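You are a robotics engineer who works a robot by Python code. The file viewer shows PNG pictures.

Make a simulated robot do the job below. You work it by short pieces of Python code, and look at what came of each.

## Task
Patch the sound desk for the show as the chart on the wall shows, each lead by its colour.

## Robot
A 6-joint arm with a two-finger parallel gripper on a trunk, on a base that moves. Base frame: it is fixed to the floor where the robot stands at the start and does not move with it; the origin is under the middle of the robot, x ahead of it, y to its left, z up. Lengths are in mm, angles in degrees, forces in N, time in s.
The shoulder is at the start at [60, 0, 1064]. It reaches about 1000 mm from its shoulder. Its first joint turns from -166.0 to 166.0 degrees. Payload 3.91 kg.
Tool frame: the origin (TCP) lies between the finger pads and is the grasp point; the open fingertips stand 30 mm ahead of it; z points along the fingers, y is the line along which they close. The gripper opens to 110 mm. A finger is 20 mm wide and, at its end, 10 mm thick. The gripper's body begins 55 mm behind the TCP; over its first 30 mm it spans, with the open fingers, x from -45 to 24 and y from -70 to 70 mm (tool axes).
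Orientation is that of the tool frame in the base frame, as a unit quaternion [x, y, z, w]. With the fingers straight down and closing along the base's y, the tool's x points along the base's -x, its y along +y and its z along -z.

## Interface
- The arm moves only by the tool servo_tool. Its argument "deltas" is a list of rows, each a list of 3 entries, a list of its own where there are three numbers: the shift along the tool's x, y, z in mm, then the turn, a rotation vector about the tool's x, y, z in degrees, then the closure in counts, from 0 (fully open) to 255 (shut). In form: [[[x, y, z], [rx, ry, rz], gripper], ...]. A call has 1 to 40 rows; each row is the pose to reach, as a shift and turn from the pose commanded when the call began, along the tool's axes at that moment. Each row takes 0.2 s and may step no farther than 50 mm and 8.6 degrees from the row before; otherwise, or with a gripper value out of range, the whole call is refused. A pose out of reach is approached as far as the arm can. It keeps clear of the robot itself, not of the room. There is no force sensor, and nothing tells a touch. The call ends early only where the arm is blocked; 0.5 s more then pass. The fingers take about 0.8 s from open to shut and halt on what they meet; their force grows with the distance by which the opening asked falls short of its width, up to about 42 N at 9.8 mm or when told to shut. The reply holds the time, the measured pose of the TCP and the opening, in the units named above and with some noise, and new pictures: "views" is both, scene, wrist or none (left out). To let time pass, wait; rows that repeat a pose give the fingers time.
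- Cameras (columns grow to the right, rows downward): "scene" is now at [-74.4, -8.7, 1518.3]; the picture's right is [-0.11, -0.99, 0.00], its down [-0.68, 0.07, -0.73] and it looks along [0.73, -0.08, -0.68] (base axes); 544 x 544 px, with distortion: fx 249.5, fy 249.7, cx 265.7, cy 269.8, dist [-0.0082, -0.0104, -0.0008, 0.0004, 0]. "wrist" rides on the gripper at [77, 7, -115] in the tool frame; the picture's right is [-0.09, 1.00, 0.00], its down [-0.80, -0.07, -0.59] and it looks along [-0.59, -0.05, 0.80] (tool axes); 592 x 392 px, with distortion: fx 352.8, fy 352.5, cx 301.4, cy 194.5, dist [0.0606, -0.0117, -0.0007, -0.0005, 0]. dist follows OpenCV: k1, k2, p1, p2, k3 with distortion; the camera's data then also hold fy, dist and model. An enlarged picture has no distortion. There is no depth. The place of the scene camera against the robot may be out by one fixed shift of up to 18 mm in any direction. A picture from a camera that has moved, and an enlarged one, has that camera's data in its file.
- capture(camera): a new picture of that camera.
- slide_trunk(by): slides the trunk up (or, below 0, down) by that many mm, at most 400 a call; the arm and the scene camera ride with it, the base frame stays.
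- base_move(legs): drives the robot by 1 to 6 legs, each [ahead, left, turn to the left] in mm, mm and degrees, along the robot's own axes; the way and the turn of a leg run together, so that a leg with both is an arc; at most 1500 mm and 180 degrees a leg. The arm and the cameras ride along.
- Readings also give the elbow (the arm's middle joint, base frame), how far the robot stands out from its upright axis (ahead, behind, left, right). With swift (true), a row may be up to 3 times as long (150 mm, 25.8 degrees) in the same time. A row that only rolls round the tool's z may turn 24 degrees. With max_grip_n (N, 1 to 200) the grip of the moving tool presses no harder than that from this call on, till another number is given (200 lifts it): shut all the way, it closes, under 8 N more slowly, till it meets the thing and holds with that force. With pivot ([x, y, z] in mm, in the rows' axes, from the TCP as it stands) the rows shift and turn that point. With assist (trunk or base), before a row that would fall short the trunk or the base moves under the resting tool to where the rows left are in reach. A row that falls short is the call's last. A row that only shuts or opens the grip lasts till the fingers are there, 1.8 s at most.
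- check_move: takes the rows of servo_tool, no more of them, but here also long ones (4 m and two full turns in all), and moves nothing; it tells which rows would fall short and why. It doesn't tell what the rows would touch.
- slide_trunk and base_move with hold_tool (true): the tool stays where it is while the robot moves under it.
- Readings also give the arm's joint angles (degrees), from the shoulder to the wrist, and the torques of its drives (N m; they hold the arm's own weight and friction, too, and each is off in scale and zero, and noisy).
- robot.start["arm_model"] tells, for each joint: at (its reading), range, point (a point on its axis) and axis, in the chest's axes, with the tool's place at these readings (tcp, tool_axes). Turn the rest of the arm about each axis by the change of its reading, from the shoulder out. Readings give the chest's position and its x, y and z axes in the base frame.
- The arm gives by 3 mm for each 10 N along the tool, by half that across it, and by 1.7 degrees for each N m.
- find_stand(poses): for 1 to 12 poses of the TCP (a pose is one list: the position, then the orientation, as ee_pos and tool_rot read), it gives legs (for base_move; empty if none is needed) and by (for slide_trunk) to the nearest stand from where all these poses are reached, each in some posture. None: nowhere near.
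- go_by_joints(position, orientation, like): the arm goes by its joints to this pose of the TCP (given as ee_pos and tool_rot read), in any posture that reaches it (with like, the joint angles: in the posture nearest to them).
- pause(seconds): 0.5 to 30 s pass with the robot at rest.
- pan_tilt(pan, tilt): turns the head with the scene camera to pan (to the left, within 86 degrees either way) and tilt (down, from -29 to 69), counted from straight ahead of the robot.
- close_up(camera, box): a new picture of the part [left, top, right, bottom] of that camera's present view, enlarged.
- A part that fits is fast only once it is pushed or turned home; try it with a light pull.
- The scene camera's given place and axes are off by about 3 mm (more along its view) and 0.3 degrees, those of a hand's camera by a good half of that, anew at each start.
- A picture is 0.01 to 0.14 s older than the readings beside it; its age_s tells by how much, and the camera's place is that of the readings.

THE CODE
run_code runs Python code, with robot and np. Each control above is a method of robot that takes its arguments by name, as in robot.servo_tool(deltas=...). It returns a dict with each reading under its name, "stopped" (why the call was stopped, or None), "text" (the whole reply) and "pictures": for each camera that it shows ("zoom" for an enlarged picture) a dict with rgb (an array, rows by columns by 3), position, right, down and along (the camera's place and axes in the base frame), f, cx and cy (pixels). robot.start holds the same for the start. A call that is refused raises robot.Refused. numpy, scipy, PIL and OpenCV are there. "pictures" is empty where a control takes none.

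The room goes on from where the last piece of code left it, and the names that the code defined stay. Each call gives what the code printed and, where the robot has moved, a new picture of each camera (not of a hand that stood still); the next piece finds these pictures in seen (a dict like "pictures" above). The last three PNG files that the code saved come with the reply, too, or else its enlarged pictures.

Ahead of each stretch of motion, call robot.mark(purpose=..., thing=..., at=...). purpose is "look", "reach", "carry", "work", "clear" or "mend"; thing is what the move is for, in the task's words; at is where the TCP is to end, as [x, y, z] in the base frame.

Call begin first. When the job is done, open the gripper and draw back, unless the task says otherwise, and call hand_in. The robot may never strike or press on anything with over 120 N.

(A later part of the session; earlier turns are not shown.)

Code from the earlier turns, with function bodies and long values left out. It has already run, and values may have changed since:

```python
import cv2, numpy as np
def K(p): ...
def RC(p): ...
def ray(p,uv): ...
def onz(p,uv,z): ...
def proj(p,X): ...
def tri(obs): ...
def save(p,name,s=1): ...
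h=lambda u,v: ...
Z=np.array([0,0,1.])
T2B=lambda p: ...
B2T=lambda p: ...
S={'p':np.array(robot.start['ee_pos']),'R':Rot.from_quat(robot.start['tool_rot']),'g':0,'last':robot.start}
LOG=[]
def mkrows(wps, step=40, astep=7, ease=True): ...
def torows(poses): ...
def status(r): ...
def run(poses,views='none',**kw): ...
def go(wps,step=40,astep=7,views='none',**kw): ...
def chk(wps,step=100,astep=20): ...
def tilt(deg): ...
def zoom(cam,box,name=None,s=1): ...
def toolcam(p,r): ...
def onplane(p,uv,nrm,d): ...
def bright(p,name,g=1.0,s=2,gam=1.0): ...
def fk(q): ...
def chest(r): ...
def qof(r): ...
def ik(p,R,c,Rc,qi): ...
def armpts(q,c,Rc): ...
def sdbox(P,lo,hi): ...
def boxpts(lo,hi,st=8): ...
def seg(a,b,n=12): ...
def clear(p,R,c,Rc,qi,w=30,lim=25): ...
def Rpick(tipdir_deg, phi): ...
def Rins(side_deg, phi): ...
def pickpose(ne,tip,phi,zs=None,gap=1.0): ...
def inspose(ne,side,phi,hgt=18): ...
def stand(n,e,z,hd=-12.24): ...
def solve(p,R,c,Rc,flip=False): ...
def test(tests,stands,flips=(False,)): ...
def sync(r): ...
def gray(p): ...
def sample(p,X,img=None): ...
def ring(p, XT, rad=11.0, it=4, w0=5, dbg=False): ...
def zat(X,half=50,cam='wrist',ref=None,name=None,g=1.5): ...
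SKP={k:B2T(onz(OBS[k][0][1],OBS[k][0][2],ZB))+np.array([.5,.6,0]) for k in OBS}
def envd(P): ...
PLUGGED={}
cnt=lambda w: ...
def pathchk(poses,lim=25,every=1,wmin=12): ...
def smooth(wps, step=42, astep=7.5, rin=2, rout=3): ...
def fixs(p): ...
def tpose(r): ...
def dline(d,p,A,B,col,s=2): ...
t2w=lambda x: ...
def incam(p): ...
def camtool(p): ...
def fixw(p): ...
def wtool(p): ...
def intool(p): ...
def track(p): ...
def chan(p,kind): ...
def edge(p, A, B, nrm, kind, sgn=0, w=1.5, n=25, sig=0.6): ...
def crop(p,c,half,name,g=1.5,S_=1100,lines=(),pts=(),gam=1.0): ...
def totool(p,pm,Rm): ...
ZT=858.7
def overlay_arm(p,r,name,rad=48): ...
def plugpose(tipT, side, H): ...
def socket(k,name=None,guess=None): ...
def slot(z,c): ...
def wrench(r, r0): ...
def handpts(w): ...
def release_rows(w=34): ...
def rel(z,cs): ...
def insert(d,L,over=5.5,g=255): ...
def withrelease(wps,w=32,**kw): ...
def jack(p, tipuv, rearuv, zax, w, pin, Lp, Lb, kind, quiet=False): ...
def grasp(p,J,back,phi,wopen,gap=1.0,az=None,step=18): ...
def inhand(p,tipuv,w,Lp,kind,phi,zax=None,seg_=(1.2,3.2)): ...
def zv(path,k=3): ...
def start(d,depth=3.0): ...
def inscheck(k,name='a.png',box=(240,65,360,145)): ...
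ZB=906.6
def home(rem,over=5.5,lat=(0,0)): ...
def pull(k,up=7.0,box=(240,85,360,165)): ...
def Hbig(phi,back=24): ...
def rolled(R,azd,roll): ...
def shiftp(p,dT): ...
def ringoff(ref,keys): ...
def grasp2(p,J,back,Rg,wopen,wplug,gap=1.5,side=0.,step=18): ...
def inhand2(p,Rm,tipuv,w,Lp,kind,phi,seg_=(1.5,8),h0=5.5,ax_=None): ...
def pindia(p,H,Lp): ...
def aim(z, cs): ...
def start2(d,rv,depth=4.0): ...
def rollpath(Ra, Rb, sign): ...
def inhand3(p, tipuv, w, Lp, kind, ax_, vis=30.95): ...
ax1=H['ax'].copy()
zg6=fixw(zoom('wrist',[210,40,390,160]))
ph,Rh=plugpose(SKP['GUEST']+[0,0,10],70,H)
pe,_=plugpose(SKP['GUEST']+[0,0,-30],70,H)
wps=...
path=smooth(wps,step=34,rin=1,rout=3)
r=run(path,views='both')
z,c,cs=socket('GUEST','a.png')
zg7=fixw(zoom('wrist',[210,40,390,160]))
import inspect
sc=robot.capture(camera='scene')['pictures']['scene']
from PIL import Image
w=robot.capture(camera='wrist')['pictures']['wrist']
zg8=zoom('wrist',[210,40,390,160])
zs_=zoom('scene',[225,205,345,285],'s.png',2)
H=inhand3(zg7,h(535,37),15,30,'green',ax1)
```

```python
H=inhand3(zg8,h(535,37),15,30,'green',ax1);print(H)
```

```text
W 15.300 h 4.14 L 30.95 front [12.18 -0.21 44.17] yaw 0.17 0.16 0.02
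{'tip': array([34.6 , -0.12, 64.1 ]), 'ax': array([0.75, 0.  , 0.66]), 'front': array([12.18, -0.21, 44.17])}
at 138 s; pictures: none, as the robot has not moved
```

```python
sp=np.array([(333,685),(345,600),(350,520),(360,485),(400,462),(470,443),(515,437),(570,445),(650,442),(720,447),(790,472),(850,520),(878,580),(878,665)],float)
ss=np.linspace(0,len(sp)-1,400);spi=np.c_[np.interp(ss,np.arange(len(sp)),sp[:,0]),np.interp(ss,np.arange(len(sp)),sp[:,1])]
wf=fixw(w);zsf=fixs(zs_)
for uv in [(760,370),(772,410),(800,438),(848,457),(1092,468),(1130,464),(1180,472),(1180,490),(1142,522),(620,465),(610,430)]:
    res=[tri([(wf,h(*uv)),(zsf,h(*s_))]) for s_ in spi];e=np.array([sum(r_[1]) for r_ in res])
    loc=[i for i in range(len(e)) if e[i]<=e[max(i-1,0)] and e[i]<=e[min(i+1,len(e)-1)] and e[i]<15]
    print(uv,[(B2T(res[i][0]).round(0).tolist(),round(e[i],1),spi[i].round(0).tolist()) for i in loc])
PLUGGED['GUEST']=(SKP['GUEST'],52)
c_,Rc_=chest(S['last']);print(B2T(c_))
for phi in(42,55,62):
  for az in(45,55,65,115,125,135,145):
    p_,R_=plugpose([SKP['IN1'][0],SKP['IN1'][1],ZB-30],az,Hbig(phi))
    q=solve(p_,R_,c_,Rc_)
    if q is None: print(phi,az,'none');continue
    q,o=clear(p_,R_,c_,Rc_,q,w=15,lim=30);print(phi,az,q.round(0),o)
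```

```text
(760, 370) [([673.0, -8.0, 988.0], np.float64(0.1), [340.0, 632.0])]
(772, 410) [([675.0, -10.0, 997.0], np.float64(0.1), [343.0, 613.0]), ([638.0, -222.0, 986.0], np.float64(0.4), [878.0, 657.0])]
(800, 438) [([680.0, -11.0, 1003.0], np.float64(0.4), [346.0, 591.0]), ([650.0, -223.0, 1001.0], np.float64(0.1), [878.0, 607.0])]
(848, 457) [([689.0, -13.0, 1007.0], np.float64(0.4), [347.0, 571.0]), ([673.0, -222.0, 1011.0], np.float64(0.4), [865.0, 552.0])]
(1092, 468) [([732.0, -21.0, 1011.0], np.float64(0.1), [356.0, 498.0]), ([753.0, -135.0, 1016.0], np.float64(0.1), [617.0, 443.0])]
(1130, 464) [([739.0, -23.0, 1011.0], np.float64(0.1), [359.0, 490.0]), ([758.0, -112.0, 1014.0], np.float64(0.1), [561.0, 444.0])]
(1180, 472) [([750.0, -37.0, 1013.0], np.float64(0.0), [390.0, 468.0]), ([752.0, -44.0, 1014.0], np.float64(1.3), [405.0, 461.0]), ([752.0, -46.0, 1014.0], np.float64(1.3), [410.0, 459.0]), ([753.0, -48.0, 1014.0], np.float64(1.4), [414.0, 458.0]), ([753.0, -49.0, 1014.0], np.float64(1.4), [416.0, 458.0]), ([754.0, -51.0, 1014.0], np.float64(1.4), [421.0, 456.0]), ([754.0, -53.0, 1014.0], np.float64(1.4), [426.0, 455.0]), ([755.0, -55.0, 1014.0], np.float64(1.4), [430.0, 454.0]), ([755.0, -56.0, 1014.0], np.float64(1.4), [432.0, 453.0]), ([755.0, -58.0, 1014.0], np.float64(1.4), [437.0, 452.0]), ([756.0, -60.0, 1014.0], np.float64(1.5), [442.0, 451.0]), ([757.0, -62.0, 1015.0], np.float64(1.5), [446.0, 449.0]), ([757.0, -64.0, 1015.0], np.float64(1.5), [451.0, 448.0]), ([757.0, -65.0, 1015.0], np.float64(1.5), [453.0, 448.0]), ([758.0, -67.0, 1015.0], np.float64(1.5), [458.0, 446.0]), ([758.0, -69.0, 1015.0], np.float64(1.5), [462.0, 445.0]), ([759.0, -71.0, 1015.0], np.float64(1.6), [467.0, 444.0]), ([762.0, -86.0, 1015.0], np.float64(0.0), [500.0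, 439.0])]
(1180, 490) [([750.0, -41.0, 1016.0], np.float64(1.4), [401.0, 462.0]), ([750.0, -42.0, 1016.0], np.float64(1.4), [403.0, 461.0]), ([751.0, -44.0, 1016.0], np.float64(1.4), [407.0, 460.0]), ([751.0, -45.0, 1016.0], np.float64(1.4), [410.0, 459.0]), ([751.0, -46.0, 1016.0], np.float64(1.4), [412.0, 459.0]), ([752.0, -48.0, 1017.0], np.float64(1.4), [416.0, 458.0]), ([752.0, -49.0, 1017.0], np.float64(1.4), [419.0, 457.0]), ([752.0, -51.0, 1017.0], np.float64(1.4), [423.0, 456.0]), ([753.0, -52.0, 1017.0], np.float64(1.4), [426.0, 455.0]), ([753.0, -54.0, 1017.0], np.float64(1.5), [430.0, 454.0]), ([753.0, -55.0, 1017.0], np.float64(1.5), [432.0, 453.0]), ([754.0, -56.0, 1017.0], np.float64(1.5), [435.0, 453.0]), ([754.0, -59.0, 1017.0], np.float64(1.5), [439.0, 451.0]), ([755.0, -60.0, 1017.0], np.float64(1.5), [442.0, 451.0]), ([755.0, -62.0, 1017.0], np.float64(1.5), [446.0, 449.0]), ([755.0, -63.0, 1017.0], np.float64(1.5), [448.0, 449.0]), ([756.0, -64.0, 1018.0], np.float64(1.5), [451.0, 448.0]), ([756.0, -66.0, 1018.0], np.float64(1.5), [455.0, 447.0]), ([756.0, -67.0, 1018.0], np.float64(1.5), [458.0, 446.0]), ([757.0, -69.0, 1018.0], np.float64(1.5), [462.0, 445.0]), ([757.0, -70.0, 1018.0], np.float64(1.5), [464.0, 445.0]), ([758.0, -72.0, 1018.0], np.float64(1.6), [469.0, 443.0])]
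(1142, 522) [([742.0, -40.0, 1022.0], np.float64(2.5), [401.0, 462.0]), ([743.0, -41.0, 1022.0], np.float64(2.5), [403.0, 461.0]), ([743.0, -44.0, 1023.0], np.float64(2.6), [410.0, 459.0]), ([744.0, -46.0, 1023.0], np.float64(2.6), [414.0, 458.0]), ([744.0, -49.0, 1023.0], np.float64(2.6), [421.0, 456.0]), ([745.0, -51.0, 1023.0], np.float64(2.7), [426.0, 455.0]), ([745.0, -53.0, 1023.0], np.float64(2.7), [430.0, 454.0]), ([746.0, -56.0, 1024.0], np.float64(2.7), [437.0, 452.0]), ([746.0, -58.0, 1024.0], np.float64(2.7), [442.0, 451.0]), ([747.0, -61.0, 1024.0], np.float64(2.8), [448.0, 449.0]), ([747.0, -63.0, 1024.0], np.float64(2.8), [453.0, 448.0]), ([748.0, -66.0, 1025.0], np.float64(2.8), [460.0, 446.0]), ([748.0, -68.0, 1025.0], np.float64(2.9), [464.0, 445.0])]
(620, 465) [([641.0, -4.0, 1007.0], np.float64(0.4), [338.0, 646.0])]
(610, 430) [([639.0, -3.0, 999.0], np.float64(0.1), [336.0, 666.0])]
[  57.38   58.6  1117.7 ]
42 45 [ -1.  68.  63. -31.  88. 148.] {'finger-iface': 7.1, 'body-plugGUEST': 8.3, 'cam-wall': 9.4, 'wrist-wall': -2.4, 'fore-wall': -2.4}
42 55 [ -2.  65.  70. -37.  81. 145.] {'finger-iface': 7.1, 'body-plugGUEST': 4.5, 'wrist-wall': 21.3, 'fore-wall': 21.3}
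42 65 [ -3.  63.  76. -43.  74. 143.] {'finger-iface': 7.1, 'body-plugGUEST': 7.4}
42 115 [   3.   53.  108. -100.   42.  155.] {'finger-iface': 7.1, 'body-plugGUEST': 7.3, 'cam-stage': 26.8, 'fore-card': -49.2}
42 125 [   8.   52.  111. -119.   38.  160.] {'finger-iface': 7.1, 'body-plugGUEST': 4.5, 'wrist-card': 19.0, 'fore-card': -51.5}
42 135 [  14.   51.  113. -139.   35.  166.] {'finger-iface': 7.1, 'body-plugGUEST': 11.2, 'wrist-card': -1.2, 'fore-card': -49.4}
42 145 [  20.   50.  113. -159.   32.  172.] {'finger-iface': 7.1, 'body-plugGUEST': 26.5, 'wrist-card': -18.1, 'fore-card': -50.8, 'LIMIT': 1}
55 45 [  2.  62.  68. -25.  77. 145.] {'finger-iface': 10.5, 'body-plugGUEST': 23.1, 'cam-wall': 17.6, 'wrist-wall': 24.2, 'fore-wall': 24.2}
55 55 [  0.  60.  73. -30.  71. 141.] {'finger-iface': 10.5, 'body-plugGUEST': 22.9}
55 65 [ -0.  58.  79. -35.  65. 137.] {'finger-iface': 10.5, 'body-plugGUEST': 27.3}
55 115 [  5.  50. 105. -79.  31. 133.] {'finger-iface': 10.5, 'body-plugGUEST': 26.4, 'fore-card': -25.4}
55 125 [  9.  48. 108. -96.  25. 137.] {'finger-iface': 10.5, 'body-plugGUEST': 22.9, 'wrist-card': 27.6, 'fore-card': -43.0}
55 135 [  14.   47.  110. -116.   19.  144.] {'finger-iface': 10.5, 'body-plugGUEST': 23.3, 'wrist-card': 9.5, 'fore-card': -46.5}
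55 145 [  20.   47.  110. -141.   14.  154.] {'finger-iface': 10.5, 'wrist-card': -5.7, 'fore-card': -46.5}
62 45 [  3.  59.  71. -22.  71. 143.] {'finger-iface': 12.6, 'cam-wall': 24.9}
62 55 [  2.  57.  75. -26.  66. 137.] {'finger-iface': 12.6}
62 65 [  1.  56.  80. -30.  60. 132.] {'finger-iface': 12.6}
62 115 [  5.  48. 101. -59.  28. 113.] {'finger-iface': 12.6, 'fore-card': -3.6}
62 125 [  7.  47. 105. -69.  22. 112.] {'finger-iface': 12.6, 'fore-card': -21.0}
62 135 [ 11.  47. 108. -83.  15. 113.] {'finger-iface': 12.6, 'wrist-card': 27.1, 'fore-card': -37.9}
62 145 [  16.   46.  109. -101.    9.  119.] {'finger-iface': 12.6, 'wrist-card': 14.7, 'fore-card': -48.5}
at 138 s; pictures: none, as the robot has not moved
```

```python
del PLUGGED['GUEST']
z,c,cs=socket('GUEST');rfree=LOG[-1]
d,rv=aim(z,cs)
robot.mark(purpose='carry',thing='green lead, second plug into STAGE GUEST',at=(S['p']+T2B([d[0],d[1],d[2]-4.5])).tolist())
r=start2(d,rv,4.5);inscheck('GUEST',box=(235,20,355,100))
```

```text
GUEST on plane [636.81  -6.26 906.6 ] rad 11.251 rms 0.037 n 180 by size [637.74  -4.09 908.  ]
delta [  2.48   1.45 -10.18] turn [-0.39 -1.06  0.  ]
t 140.0 stop None T [645.81  19.66 972.  ] err [-2.26 -2.47  1.37] rerr [-0.31  0.02  0.04] w 13.8 q [-15.2, 60.4, 0.0, 76.0, -38.6, 79.6, 145.3] tq [-0.82, -24.5, -0.25, -4.92, -0.88, 0.15, -0.04] chest [68.3, 45.0, 1117.7]
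GUEST on plane [639.05  -2.46 906.6 ] rad 10.967 rms 0.032 n 162 by size [638.33  -4.14 905.69]
cam-tool err [-1.14 -3.73  0.08] [-0.42 -0.08 -0.15]
ring(by size) - tip [0.01 1.32 3.25] force [-1.04 -1.55  1.17]
at 140 s; pictures: scene, wrist, a.png
```

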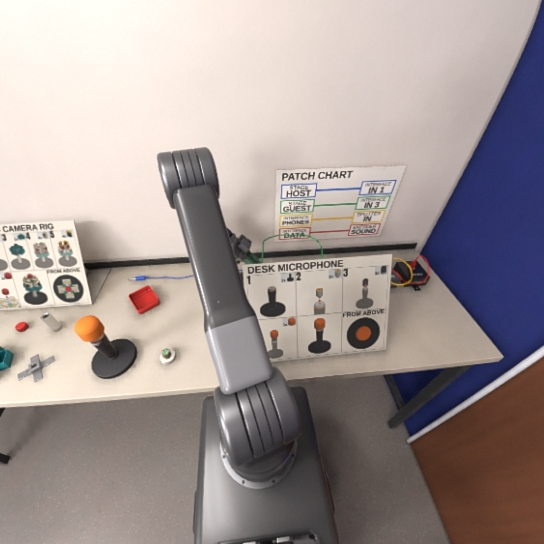

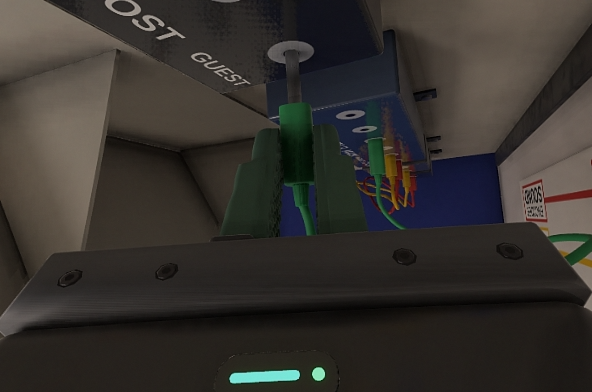

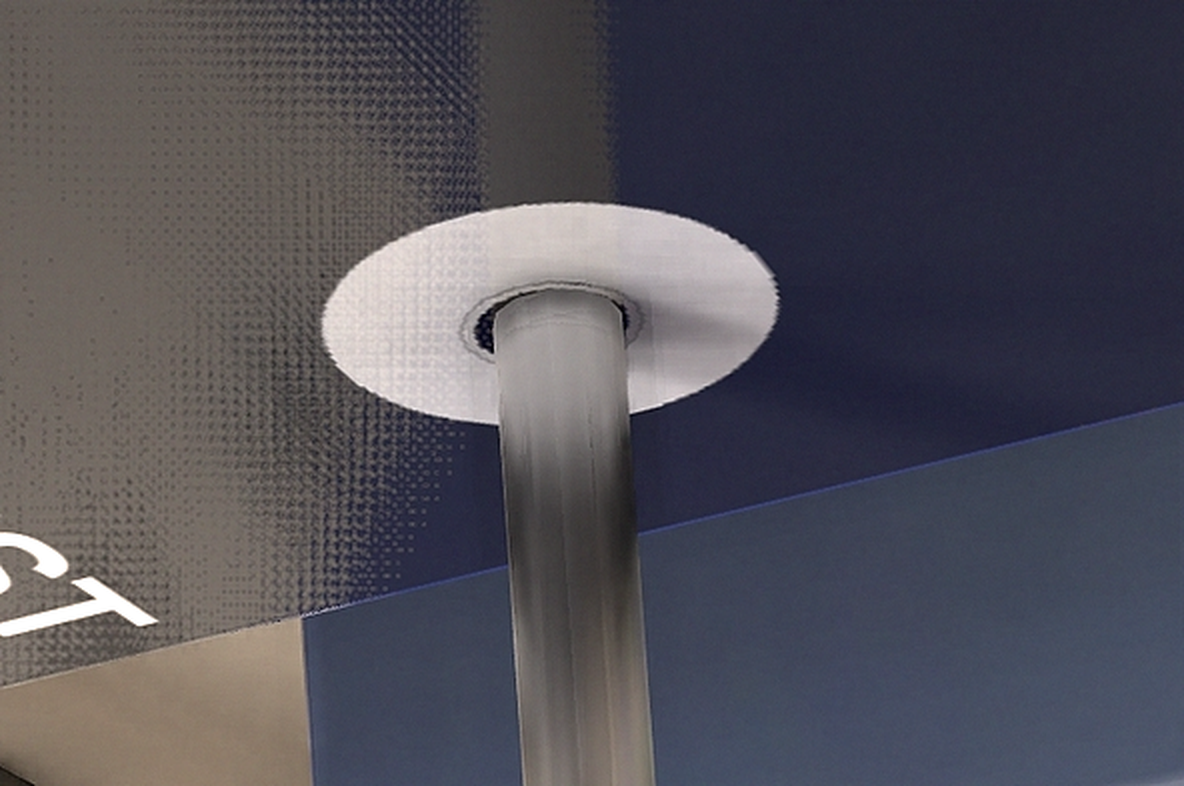

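```python
robot.mark(purpose='work',thing='press green plug home in STAGE GUEST',at=(S['p']-Z*31).tolist())
r=home(25.8,5.5,lat=(-.2,.6));inscheck('GUEST',box=(240,65,360,145))
```

```text
t 141.6 stop None T [647.38  19.49 942.3 ] err [-0.49 -3.24  2.97] rerr [-0.71  0.33 -0.14] w 13.8 q [-15.3, 63.5, 0.0, 75.4, -39.1, 78.2, 146.9] tq [-1.29, -18.73, -0.19, -4.89, 0.59, -2.17, 0.1] chest [66.5, 45.8, 1118.8]
GUEST on plane [637.97  -3.07 906.6 ] rad 10.989 rms 0.044 n 134 by size [637.38  -4.44 906.11]
cam-tool err [-1.89 -4.53  4.27] [-0.81  0.26 -0.22]
ring(by size) - tip [ 0.45  1.67 30.58] force [-5.34 -2.13 14.22]
at 142 s; pictures: scene, wrist, a.png
```

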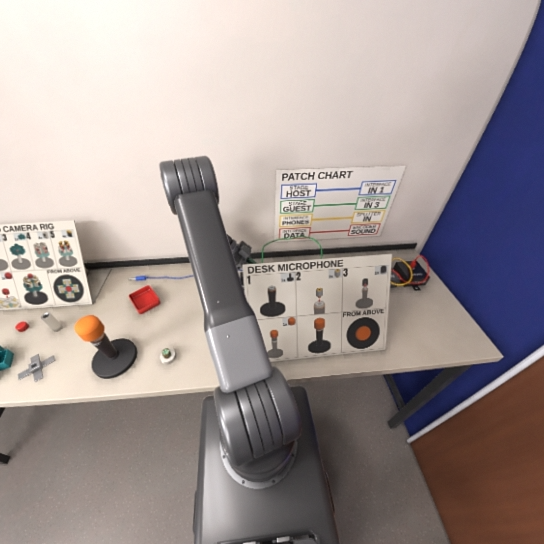

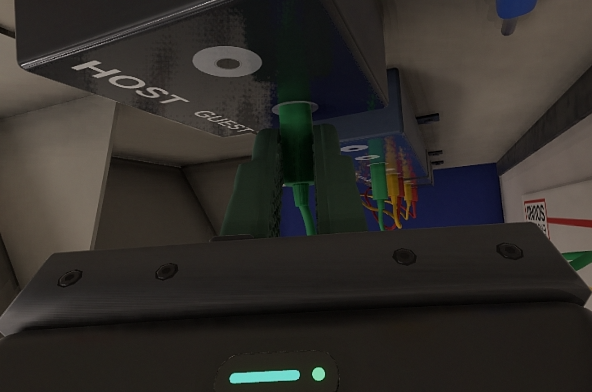

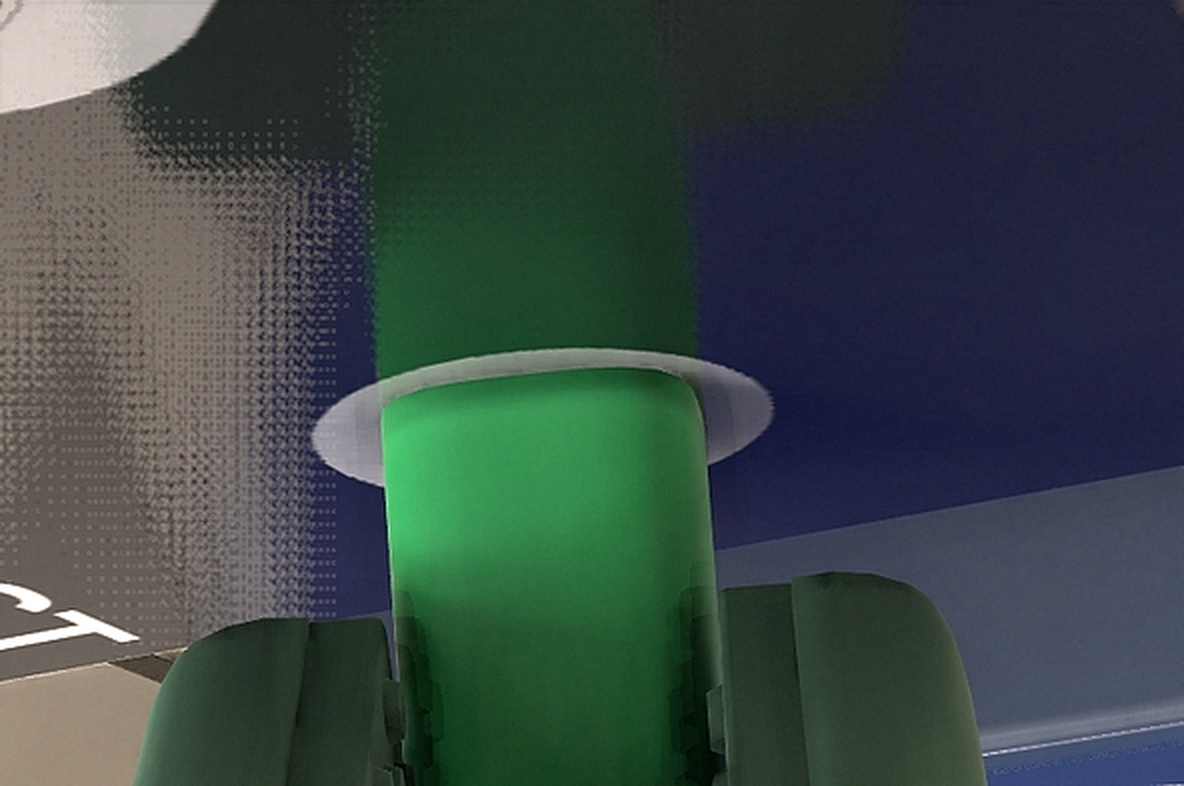

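```python
robot.mark(purpose='work',thing='light pull on green plug in STAGE GUEST',at=(S['p']+Z*6.8).tolist())
pull('GUEST',6.8,box=(240,65,360,145));PLUGGED['GUEST']=(SKP['GUEST'],52)
wG=robot.capture(camera='wrist')['pictures']['wrist'];bright(wG,'w.png',1.5)
socket('HOST')
zs_=zoom('scene',[225,205,345,285],'s.png',2)
```

```text
t 142.4 stop None T [647.15  19.14 942.5 ] err [-0.72 -3.6  -3.63] rerr [-0.24  0.01 -0.14] w 13.8 q [-15.2, 63.0, 0.0, 76.0, -38.9, 77.6, 146.9] tq [-1.99, -27.23, -0.39, -5.4, -1.18, 1.08, 0.01] chest [68.7, 44.3, 1118.0]
GUEST on plane [638.51  -3.8  906.6 ] rad 11.054 rms 0.034 n 134 by size [638.3   -4.29 906.42]
cam-tool err [-1.15 -4.56 -1.93] [-0.34 -0.02 -0.06]
ring(by size) - tip [ 0.24  1.31 30.53] force [ 0.44 -3.86 -4.5 ]
HOST on plane [639.32  51.18 906.6 ] rad 11.007 rms 0.049 n 180 by size [638.84  50.46 906.19]
at 142 s; pictures: scene, wrist, a.png, w.png, s.png
```

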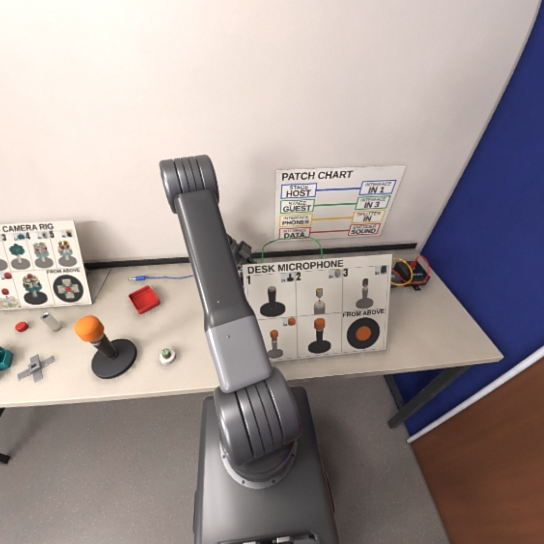

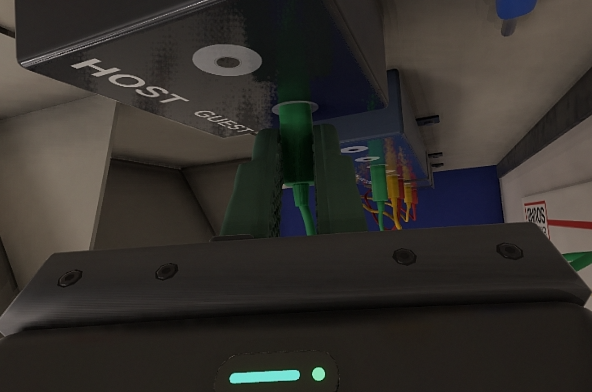

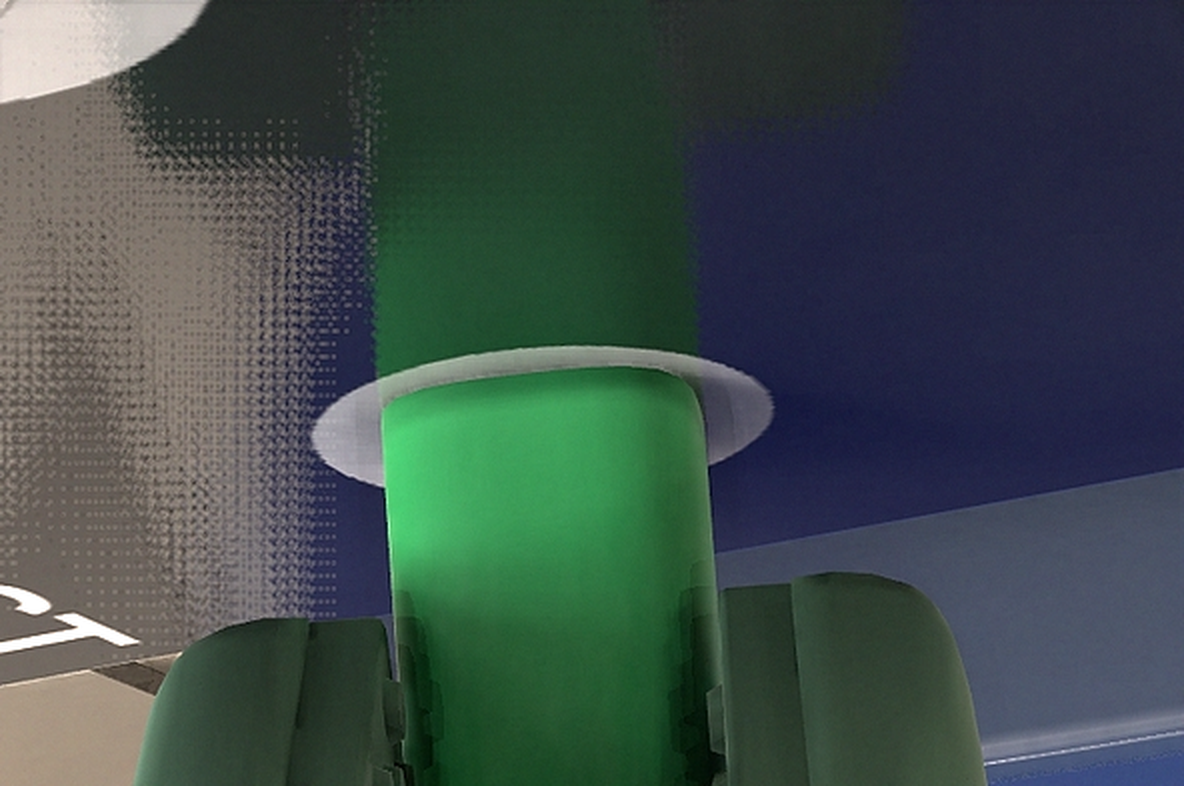

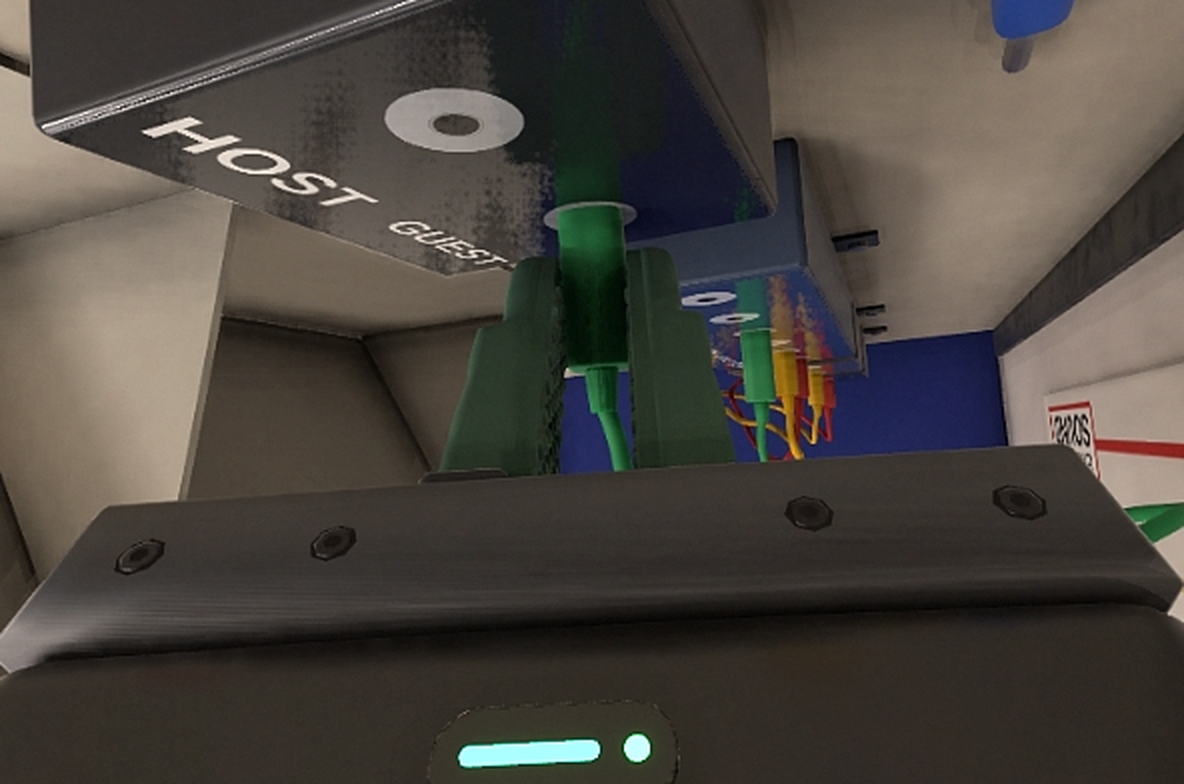

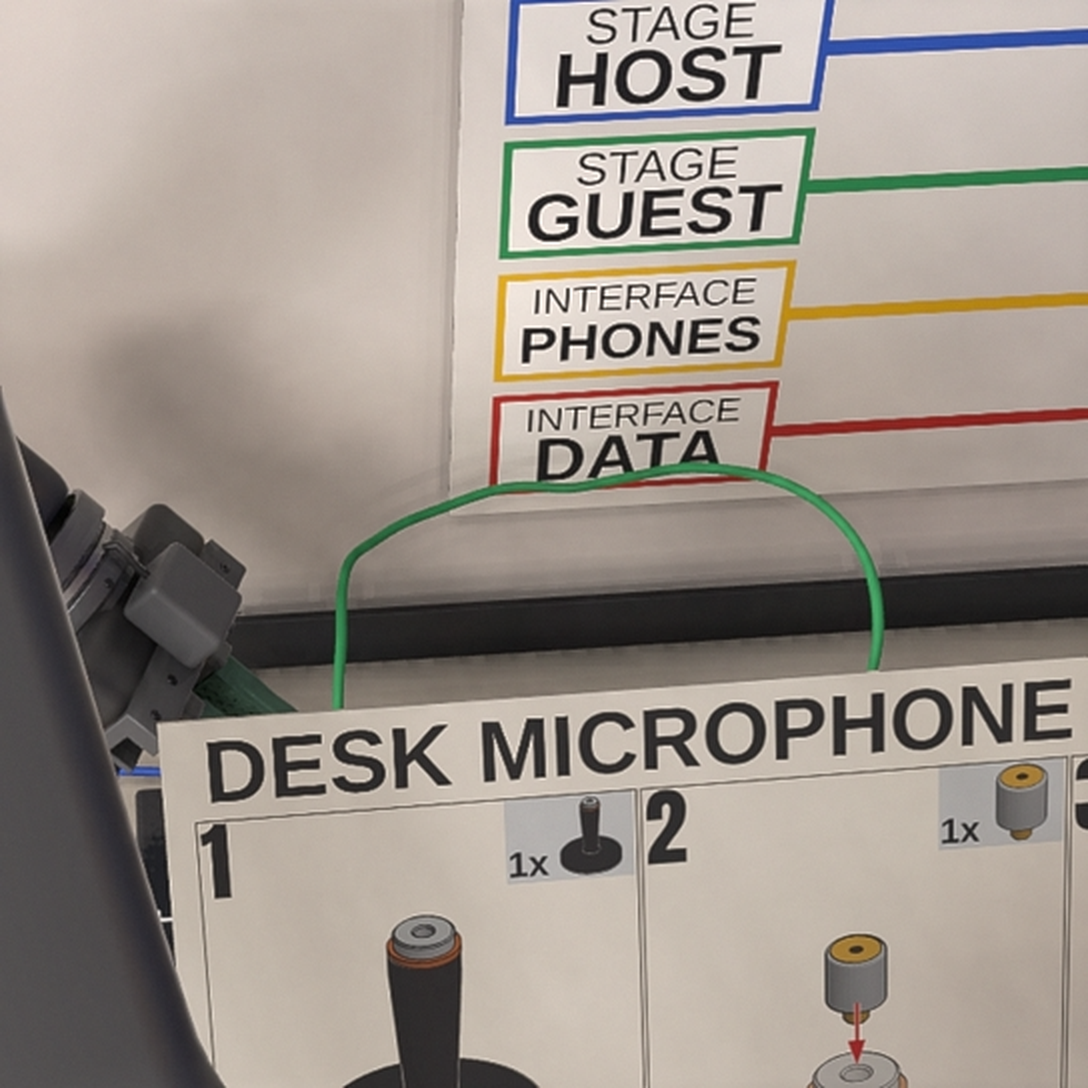

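```python
sp=np.array([(338,700),(341,600),(350,560),(400,523),(490,491),(570,487),(650,473),(700,467),(770,478),(830,510),(870,570),(879,620),(875,665)],float)
ss=np.linspace(0,len(sp)-1,400);spi=np.c_[np.interp(ss,np.arange(len(sp)),sp[:,0]),np.interp(ss,np.arange(len(sp)),sp[:,1])]
wf=fixw(wG);zsf=fixs(zs_)
for uv in [(1135,514),(1180,513),(1155,533)]:
    res=[tri([(wf,h(*uv)),(zsf,h(*s_))]) for s_ in spi];e=np.array([sum(r_[1]) for r_ in res])
    print(uv,[(B2T(res[i][0]).round(0).tolist(),round(float(e[i]),1)) for i in range(40,300,24)])
c_,Rc_=chest(S['last'])
for phi in(42,45,48):
    p_,R_=pickpose((735,-11),-89.4,phi,gap=2);q=solve(p_,R_,c_,Rc_);q,o=clear(p_,R_,c_,Rc_,q,w=30,lim=30);print(phi,q.round(0),o)
    for az in(48,52,56):
        p_,R_=plugpose([SKP['IN1'][0],SKP['IN1'][1],ZB-30],az,Hbig(phi));q=solve(p_,R_,c_,Rc_);q,o=clear(p_,R_,c_,Rc_,q,w=15,lim=30);print('   ',az,q.round(0),o)
```

```text
(1135, 514) [([731.0, -13.0, 973.0], 17.0), ([736.0, -18.0, 977.0], 6.0), ([742.0, -34.0, 982.0], 1.1), ([748.0, -57.0, 986.0], 5.2), ([755.0, -86.0, 990.0], 5.9), ([759.0, -111.0, 990.0], 0.0), ([763.0, -137.0, 991.0], 3.6), ([767.0, -159.0, 993.0], 6.4), ([770.0, -176.0, 994.0], 9.1), ([771.0, -197.0, 992.0], 18.6), ([771.0, -217.0, 990.0], 31.5)]
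(1180, 513) [([736.0, -13.0, 971.0], 20.8), ([741.0, -18.0, 976.0], 9.9), ([748.0, -34.0, 980.0], 3.2), ([755.0, -57.0, 984.0], 0.4), ([763.0, -86.0, 987.0], 0.4), ([767.0, -112.0, 988.0], 6.1), ([772.0, -138.0, 989.0], 10.4), ([777.0, -161.0, 990.0], 13.8), ([780.0, -177.0, 991.0], 16.9), ([782.0, -199.0, 989.0], 26.9), ([782.0, -218.0, 986.0], 40.5)]
(1155, 533) [([732.0, -12.0, 974.0], 21.0), ([737.0, -17.0, 979.0], 10.1), ([743.0, -33.0, 984.0], 3.5), ([750.0, -56.0, 988.0], 0.0), ([756.0, -85.0, 992.0], 0.0), ([760.0, -110.0, 993.0], 6.5), ([765.0, -136.0, 994.0], 10.8), ([769.0, -158.0, 996.0], 14.2), ([771.0, -174.0, 997.0], 17.3), ([773.0, -196.0, 996.0], 27.2), ([773.0, -215.0, 994.0], 40.6)]
42 [-12.  69.  70. -49.  61. -47.] {'finger-table': 2.0, 'finger-stage': 25.0, 'body-wall': 13.7, 'body-stage': 7.2, 'wrist-wall': 24.7, 'fore-wall': 26.0}
    48 [ -1.  67.  65. -33.  86. 147.] {'finger-iface': 7.1, 'body-plugGUEST': 5.2, 'cam-wall': 16.2, 'wrist-wall': 4.3, 'fore-wall': 4.3}
    52 [ -2.  66.  68. -35.  83. 146.] {'finger-iface': 7.1, 'body-plugGUEST': 4.6, 'cam-wall': 25.8, 'wrist-wall': 13.8, 'fore-wall': 13.8}
    56 [ -2.  65.  70. -37.  80. 145.] {'finger-iface': 7.1, 'body-plugGUEST': 4.5, 'wrist-wall': 23.9, 'fore-wall': 23.9}
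45 [-12.  70.  69. -51.  63. -45.] {'finger-table': 2.0, 'finger-stage': 24.9, 'body-wall': 13.8, 'body-stage': 3.6, 'wrist-wall': 24.9, 'fore-wall': 26.3}
    48 [ -1.  66.  66. -32.  83. 147.] {'finger-iface': 7.9, 'body-plugGUEST': 8.3, 'cam-wall': 17.3, 'wrist-wall': 9.6, 'fore-wall': 9.6}
    52 [ -1.  65.  69. -34.  81. 145.] {'finger-iface': 7.9, 'body-plugGUEST': 8.0, 'cam-wall': 26.9, 'wrist-wall': 18.7, 'fore-wall': 18.7}
    56 [ -2.  64.  71. -36.  78. 144.] {'finger-iface': 7.9, 'body-plugGUEST': 7.9, 'wrist-wall': 28.3, 'fore-wall': 28.3}
48 [-13.  71.  69. -53.  65. -43.] {'finger-table': 2.0, 'finger-stage': 24.7, 'body-wall': 13.9, 'body-stage': -0.2, 'wrist-wall': 25.0, 'fore-wall': 26.5}
    48 [ -0.  64.  67. -30.  81. 146.] {'finger-iface': 8.6, 'body-plugGUEST': 12.5, 'cam-wall': 18.9, 'wrist-wall': 15.3, 'fore-wall': 15.3}
    52 [ -1.  63.  70. -32.  78. 145.] {'finger-iface': 8.6, 'body-plugGUEST': 12.3, 'cam-wall': 28.3, 'wrist-wall': 23.9, 'fore-wall': 23.9}
    56 [ -1.  63.  72. -34.  76. 143.] {'finger-iface': 8.6, 'body-plugGUEST': 12.3}
at 142 s; pictures: none, as the robot has not moved
```

```python
GC=np.array([(638,-4,958),(641,-4,972),(655,-6,982),(685,-11,984),(725,-18,982),(742,-34,982),(756,-70,987),(761,-105,990),(750,-145,1000),(715,-195,1008),(673,-222,1009),(645,-222,998),(636,-218,975)],float)
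GCd=np.vstack([np.linspace(a,b,8) for a,b in zip(GC[:-1],GC[1:])])
def cabchk(path,C=GCd):
    out=[]
    for p,R,g in path:
        hp=handpts(max(12,110*(1-g/255)));o={}
        for k,v in hp.items():
            P=B2T(R.apply(v)+p);o[k]=np.linalg.norm(P[:,None]-C[None],axis=2).min()
        k=min(o,key=o.get);out.append((k[0],int(o[k])))
    print(out)
pg,Rg=pickpose((735,-11),-90.5,44,gap=2)
ph=pg+T2B([0,10,40])
p0=S['p'].copy();R0=S['R'];p1=p0-R0.apply([0,0,36])+Z*14
f=rollpath(R0,Rg,-1)
for sg in(-1,1):
    f=rollpath(R0,Rg,sg)
    wps=[(p1,R0,cnt(32)),(T2B([668,66,1000]),f(.12),cnt(32)),(T2B([680,72,1005]),f(.4),cnt(32)),(T2B([700,66,995]),f(.65),cnt(32)),(T2B([725,45,965]),f(.9),cnt(32)),(ph,Rg,cnt(32))]
    path=withrelease(wps,32,step=36,astep=8)
    Q=pathchk(path,lim=30);cabchk(path)
```

```text
roll -193.57163177889703
roll -193.57163177889703
30 rows {'finger-stage': (12.1, 0), 'finger-plugGUEST': (3.7, 0), 'body-wall': (13.3, 29), 'wrist-wall': (22.9, 29), 'fore-wall': (23.4, 29)}
 qend [-13.  66.  69. -48.  66. -48.] min [-20.  59.  69. -48.  66. -48.] max [-13.  66.  76. -36.  85. 147.] maxstep [1. 1. 2. 1. 3. 8.] min|q5| 66.0
[('f', 23), ('f', 21), ('f', 22), ('f', 29), ('f', 38), ('f', 44), ('f', 45), ('f', 45), ('f', 45), ('f', 45), ('f', 45), ('f', 45), ('f', 45), ('f', 45), ('f', 45), ('f', 44), ('f', 43), ('f', 41), ('f', 39), ('f', 38), ('f', 37), ('f', 37), ('f', 36), ('f', 36), ('f', 39), ('f', 43), ('f', 47), ('f', 48), ('f', 46), ('b', 42)]
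roll 166.42836822110297
26 rows {'finger-stage': (12.1, 0), 'finger-plugGUEST': (3.7, 0), 'cam-wall': (-4.8, 14), 'LIMIT': (1.0, 6), 'body-wall': (13.3, 25), 'wrist-wall': (22.9, 25), 'fore-wall': (23.4, 25)}
 qend [-13.  66.  69. -48.  66. 312.] min [-20.  59.  69. -48.  66. 145.] max [-13.  66.  76. -36.  85. 312.] maxstep [1. 1. 2. 1. 3. 8.] min|q5| 66.0
[('f', 23), ('f', 21), ('f', 22), ('f', 26), ('f', 33), ('f', 37), ('f', 39), ('f', 41), ('f', 42), ('f', 43), ('f', 44), ('f', 45), ('f', 46), ('f', 44), ('f', 42), ('f', 40), ('f', 38), ('f', 37), ('f', 35), ('f', 34), ('f', 34), ('f', 36), ('f', 40), ('f', 41), ('f', 44), ('b', 42)]
at 142 s; pictures: none, as the robot has not moved
```

```python
f=rollpath(R0,Rg,-1)
wps=[(p1,R0,cnt(32)),(T2B([668,66,1000]),f(.12),cnt(32)),(T2B([680,72,1005]),f(.4),cnt(32)),(T2B([700,66,995]),f(.65),cnt(32)),(T2B([725,45,965]),f(.9),cnt(32)),(ph,Rg,cnt(32))]
path=withrelease(wps,32,step=36,astep=8.3)
robot.mark(purpose='clear',thing='let go of green plug in STAGE GUEST',at=path[4][0].tolist())
r=run(path[:5])
robot.mark(purpose='reach',thing='blue lead, first plug',at=ph.tolist())
r=run(path[5:],views='wrist')
wb=robot.capture(camera='wrist')['pictures']['wrist'];bright(wb,'w.png',1.5)
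zb=zat(T2B([735,-30,ZT+7.5]),90,name='a.png')
```

```text
roll -193.57163177889703
t 144.3 stop None T [663.76  60.5  996.  ] err [-0.46 -0.85 -0.24] rerr [-0.08 -0.01  0.2 ] w 31.7 q [-18.7, 59.6, 0.0, 71.2, -36.6, 84.3, 130.4] tq [0.51, -24.37, -0.42, -5.37, -0.98, 0.59, 0.04] chest [68.4, 45.5, 1118.7]
t 149.5 stop None T [735.38  10.55 928.  ] err [ 0.26 -2.1  -1.23] rerr [ 0.07  0.07 -0.07] w 31.7 q [-12.6, 66.5, 0.0, 69.0, -47.4, 66.2, -48.1] tq [-0.01, -26.2, -0.17, -5.35, -1.0, 0.4, 0.0] chest [68.6, 45.2, 1118.7]
at 149 s; pictures: scene, wrist, w.png, a.png
```

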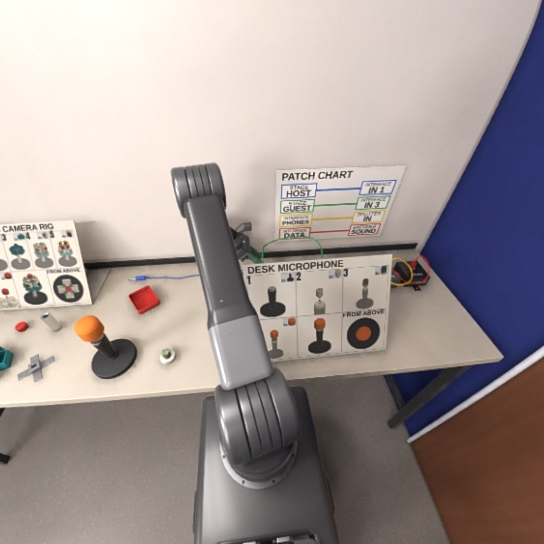

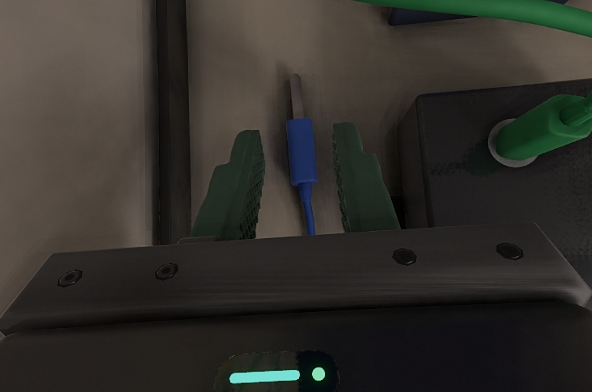

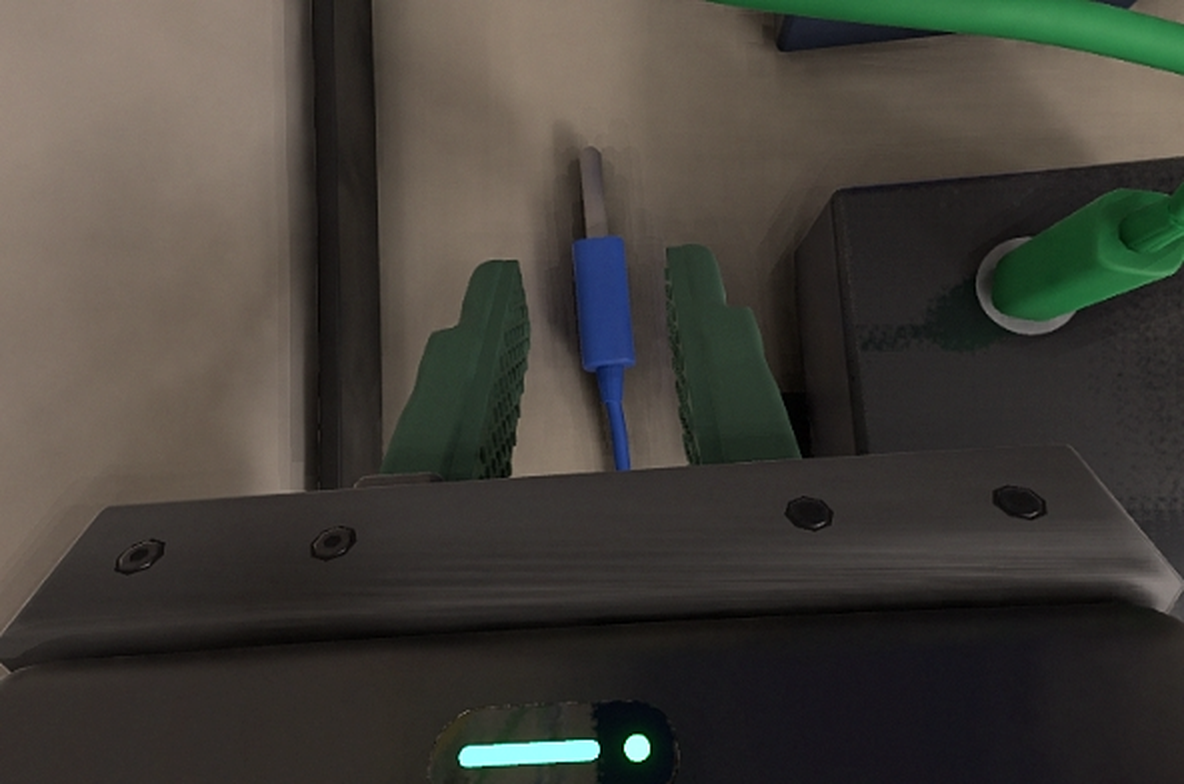

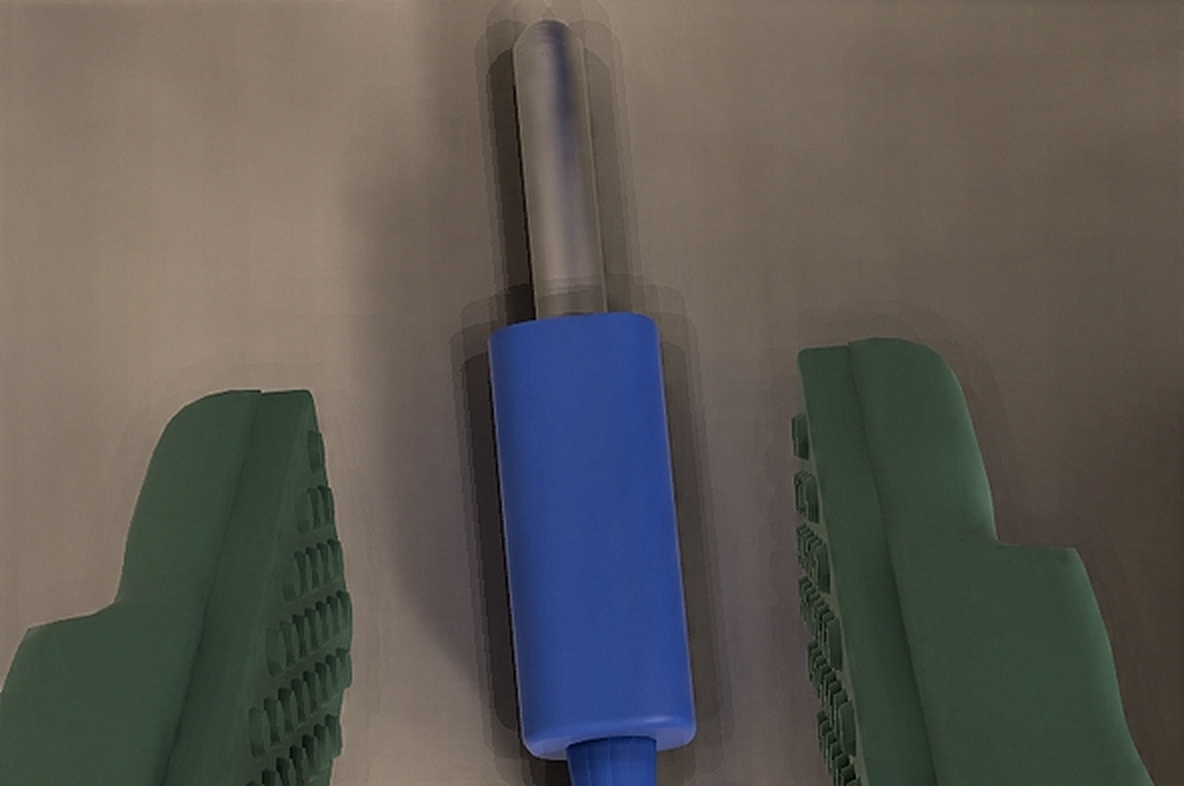

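```python
zbf=fixw(zb)
J=jack(zbf,h(548,21),h(611,745),ZT+7.5,15,6.35,30,34,'blue')
path=grasp2(zbf,J,24,Rg,32,15,gap=2);Q=pathchk(path,lim=25);cabchk(path)
for uv in[(750,3),(950,8),(1150,45)]:
    print(B2T(onz(fixw(wb),h(*uv),985)))
```

```text
tip [734.66 -66.25 866.2 ] front [734.24 -35.56 866.2 ] az -89.23 w 14.94 pinlen 30.70 bodylen 37.34 pin 6.41
delta [ -0.04  -8.09 -39.44]
6 rows {'body-wall': (13.2, 0), 'wrist-wall': (22.8, 2), 'fore-wall': (23.3, 1), 'finger-table': (2.6, 3), 'finger-stage': (24.8, 2), 'body-stage': (5.4, 3)}
 qend [-12.  70.  69. -49.  64. -45.] min [-13.  67.  69. -49.  64. -47.] max [-12.  70.  69. -48.  66. -45.] maxstep [0. 2. 0. 1. 1. 1.] min|q5| 64.0
[('b', 41), ('b', 43), ('b', 46), ('b', 46), ('b', 46), ('b', 46)]
[708.53 -23.31 985.  ]
[685.35 -19.49 985.  ]
[664.26 -11.82 985.  ]
at 149 s; pictures: none, as the robot has not moved
```

```python
robot.mark(purpose='reach',thing='blue lead, first plug',at=path[-1][0].tolist())
r=run(path,views='wrist')
zb1=zoom('wrist',[210,40,390,160]);bright(zb1,'a.png',2)
pmG,RmG=track(zb1);print('corner',B2T(pmG+RmG.apply([-10,0,30])))
```

```text
t 151.7 stop None T [734.76   3.04 889.4 ] err [-0.32 -1.51 -0.38] rerr [0.15 0.11 0.26] w 13.5 q [-11.9, 70.2, 0.0, 69.0, -49.4, 63.2, -45.7] tq [0.25, -26.88, -0.23, -5.0, -0.91, 0.59, 0.01] chest [68.6, 45.2, 1118.6]
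cam-tool err [-1.54 -2.66 -1.46] [ 0.09 -0.05  0.33]
corner [733.52 -11.7  859.77]
at 152 s; pictures: scene, wrist, a.png
```

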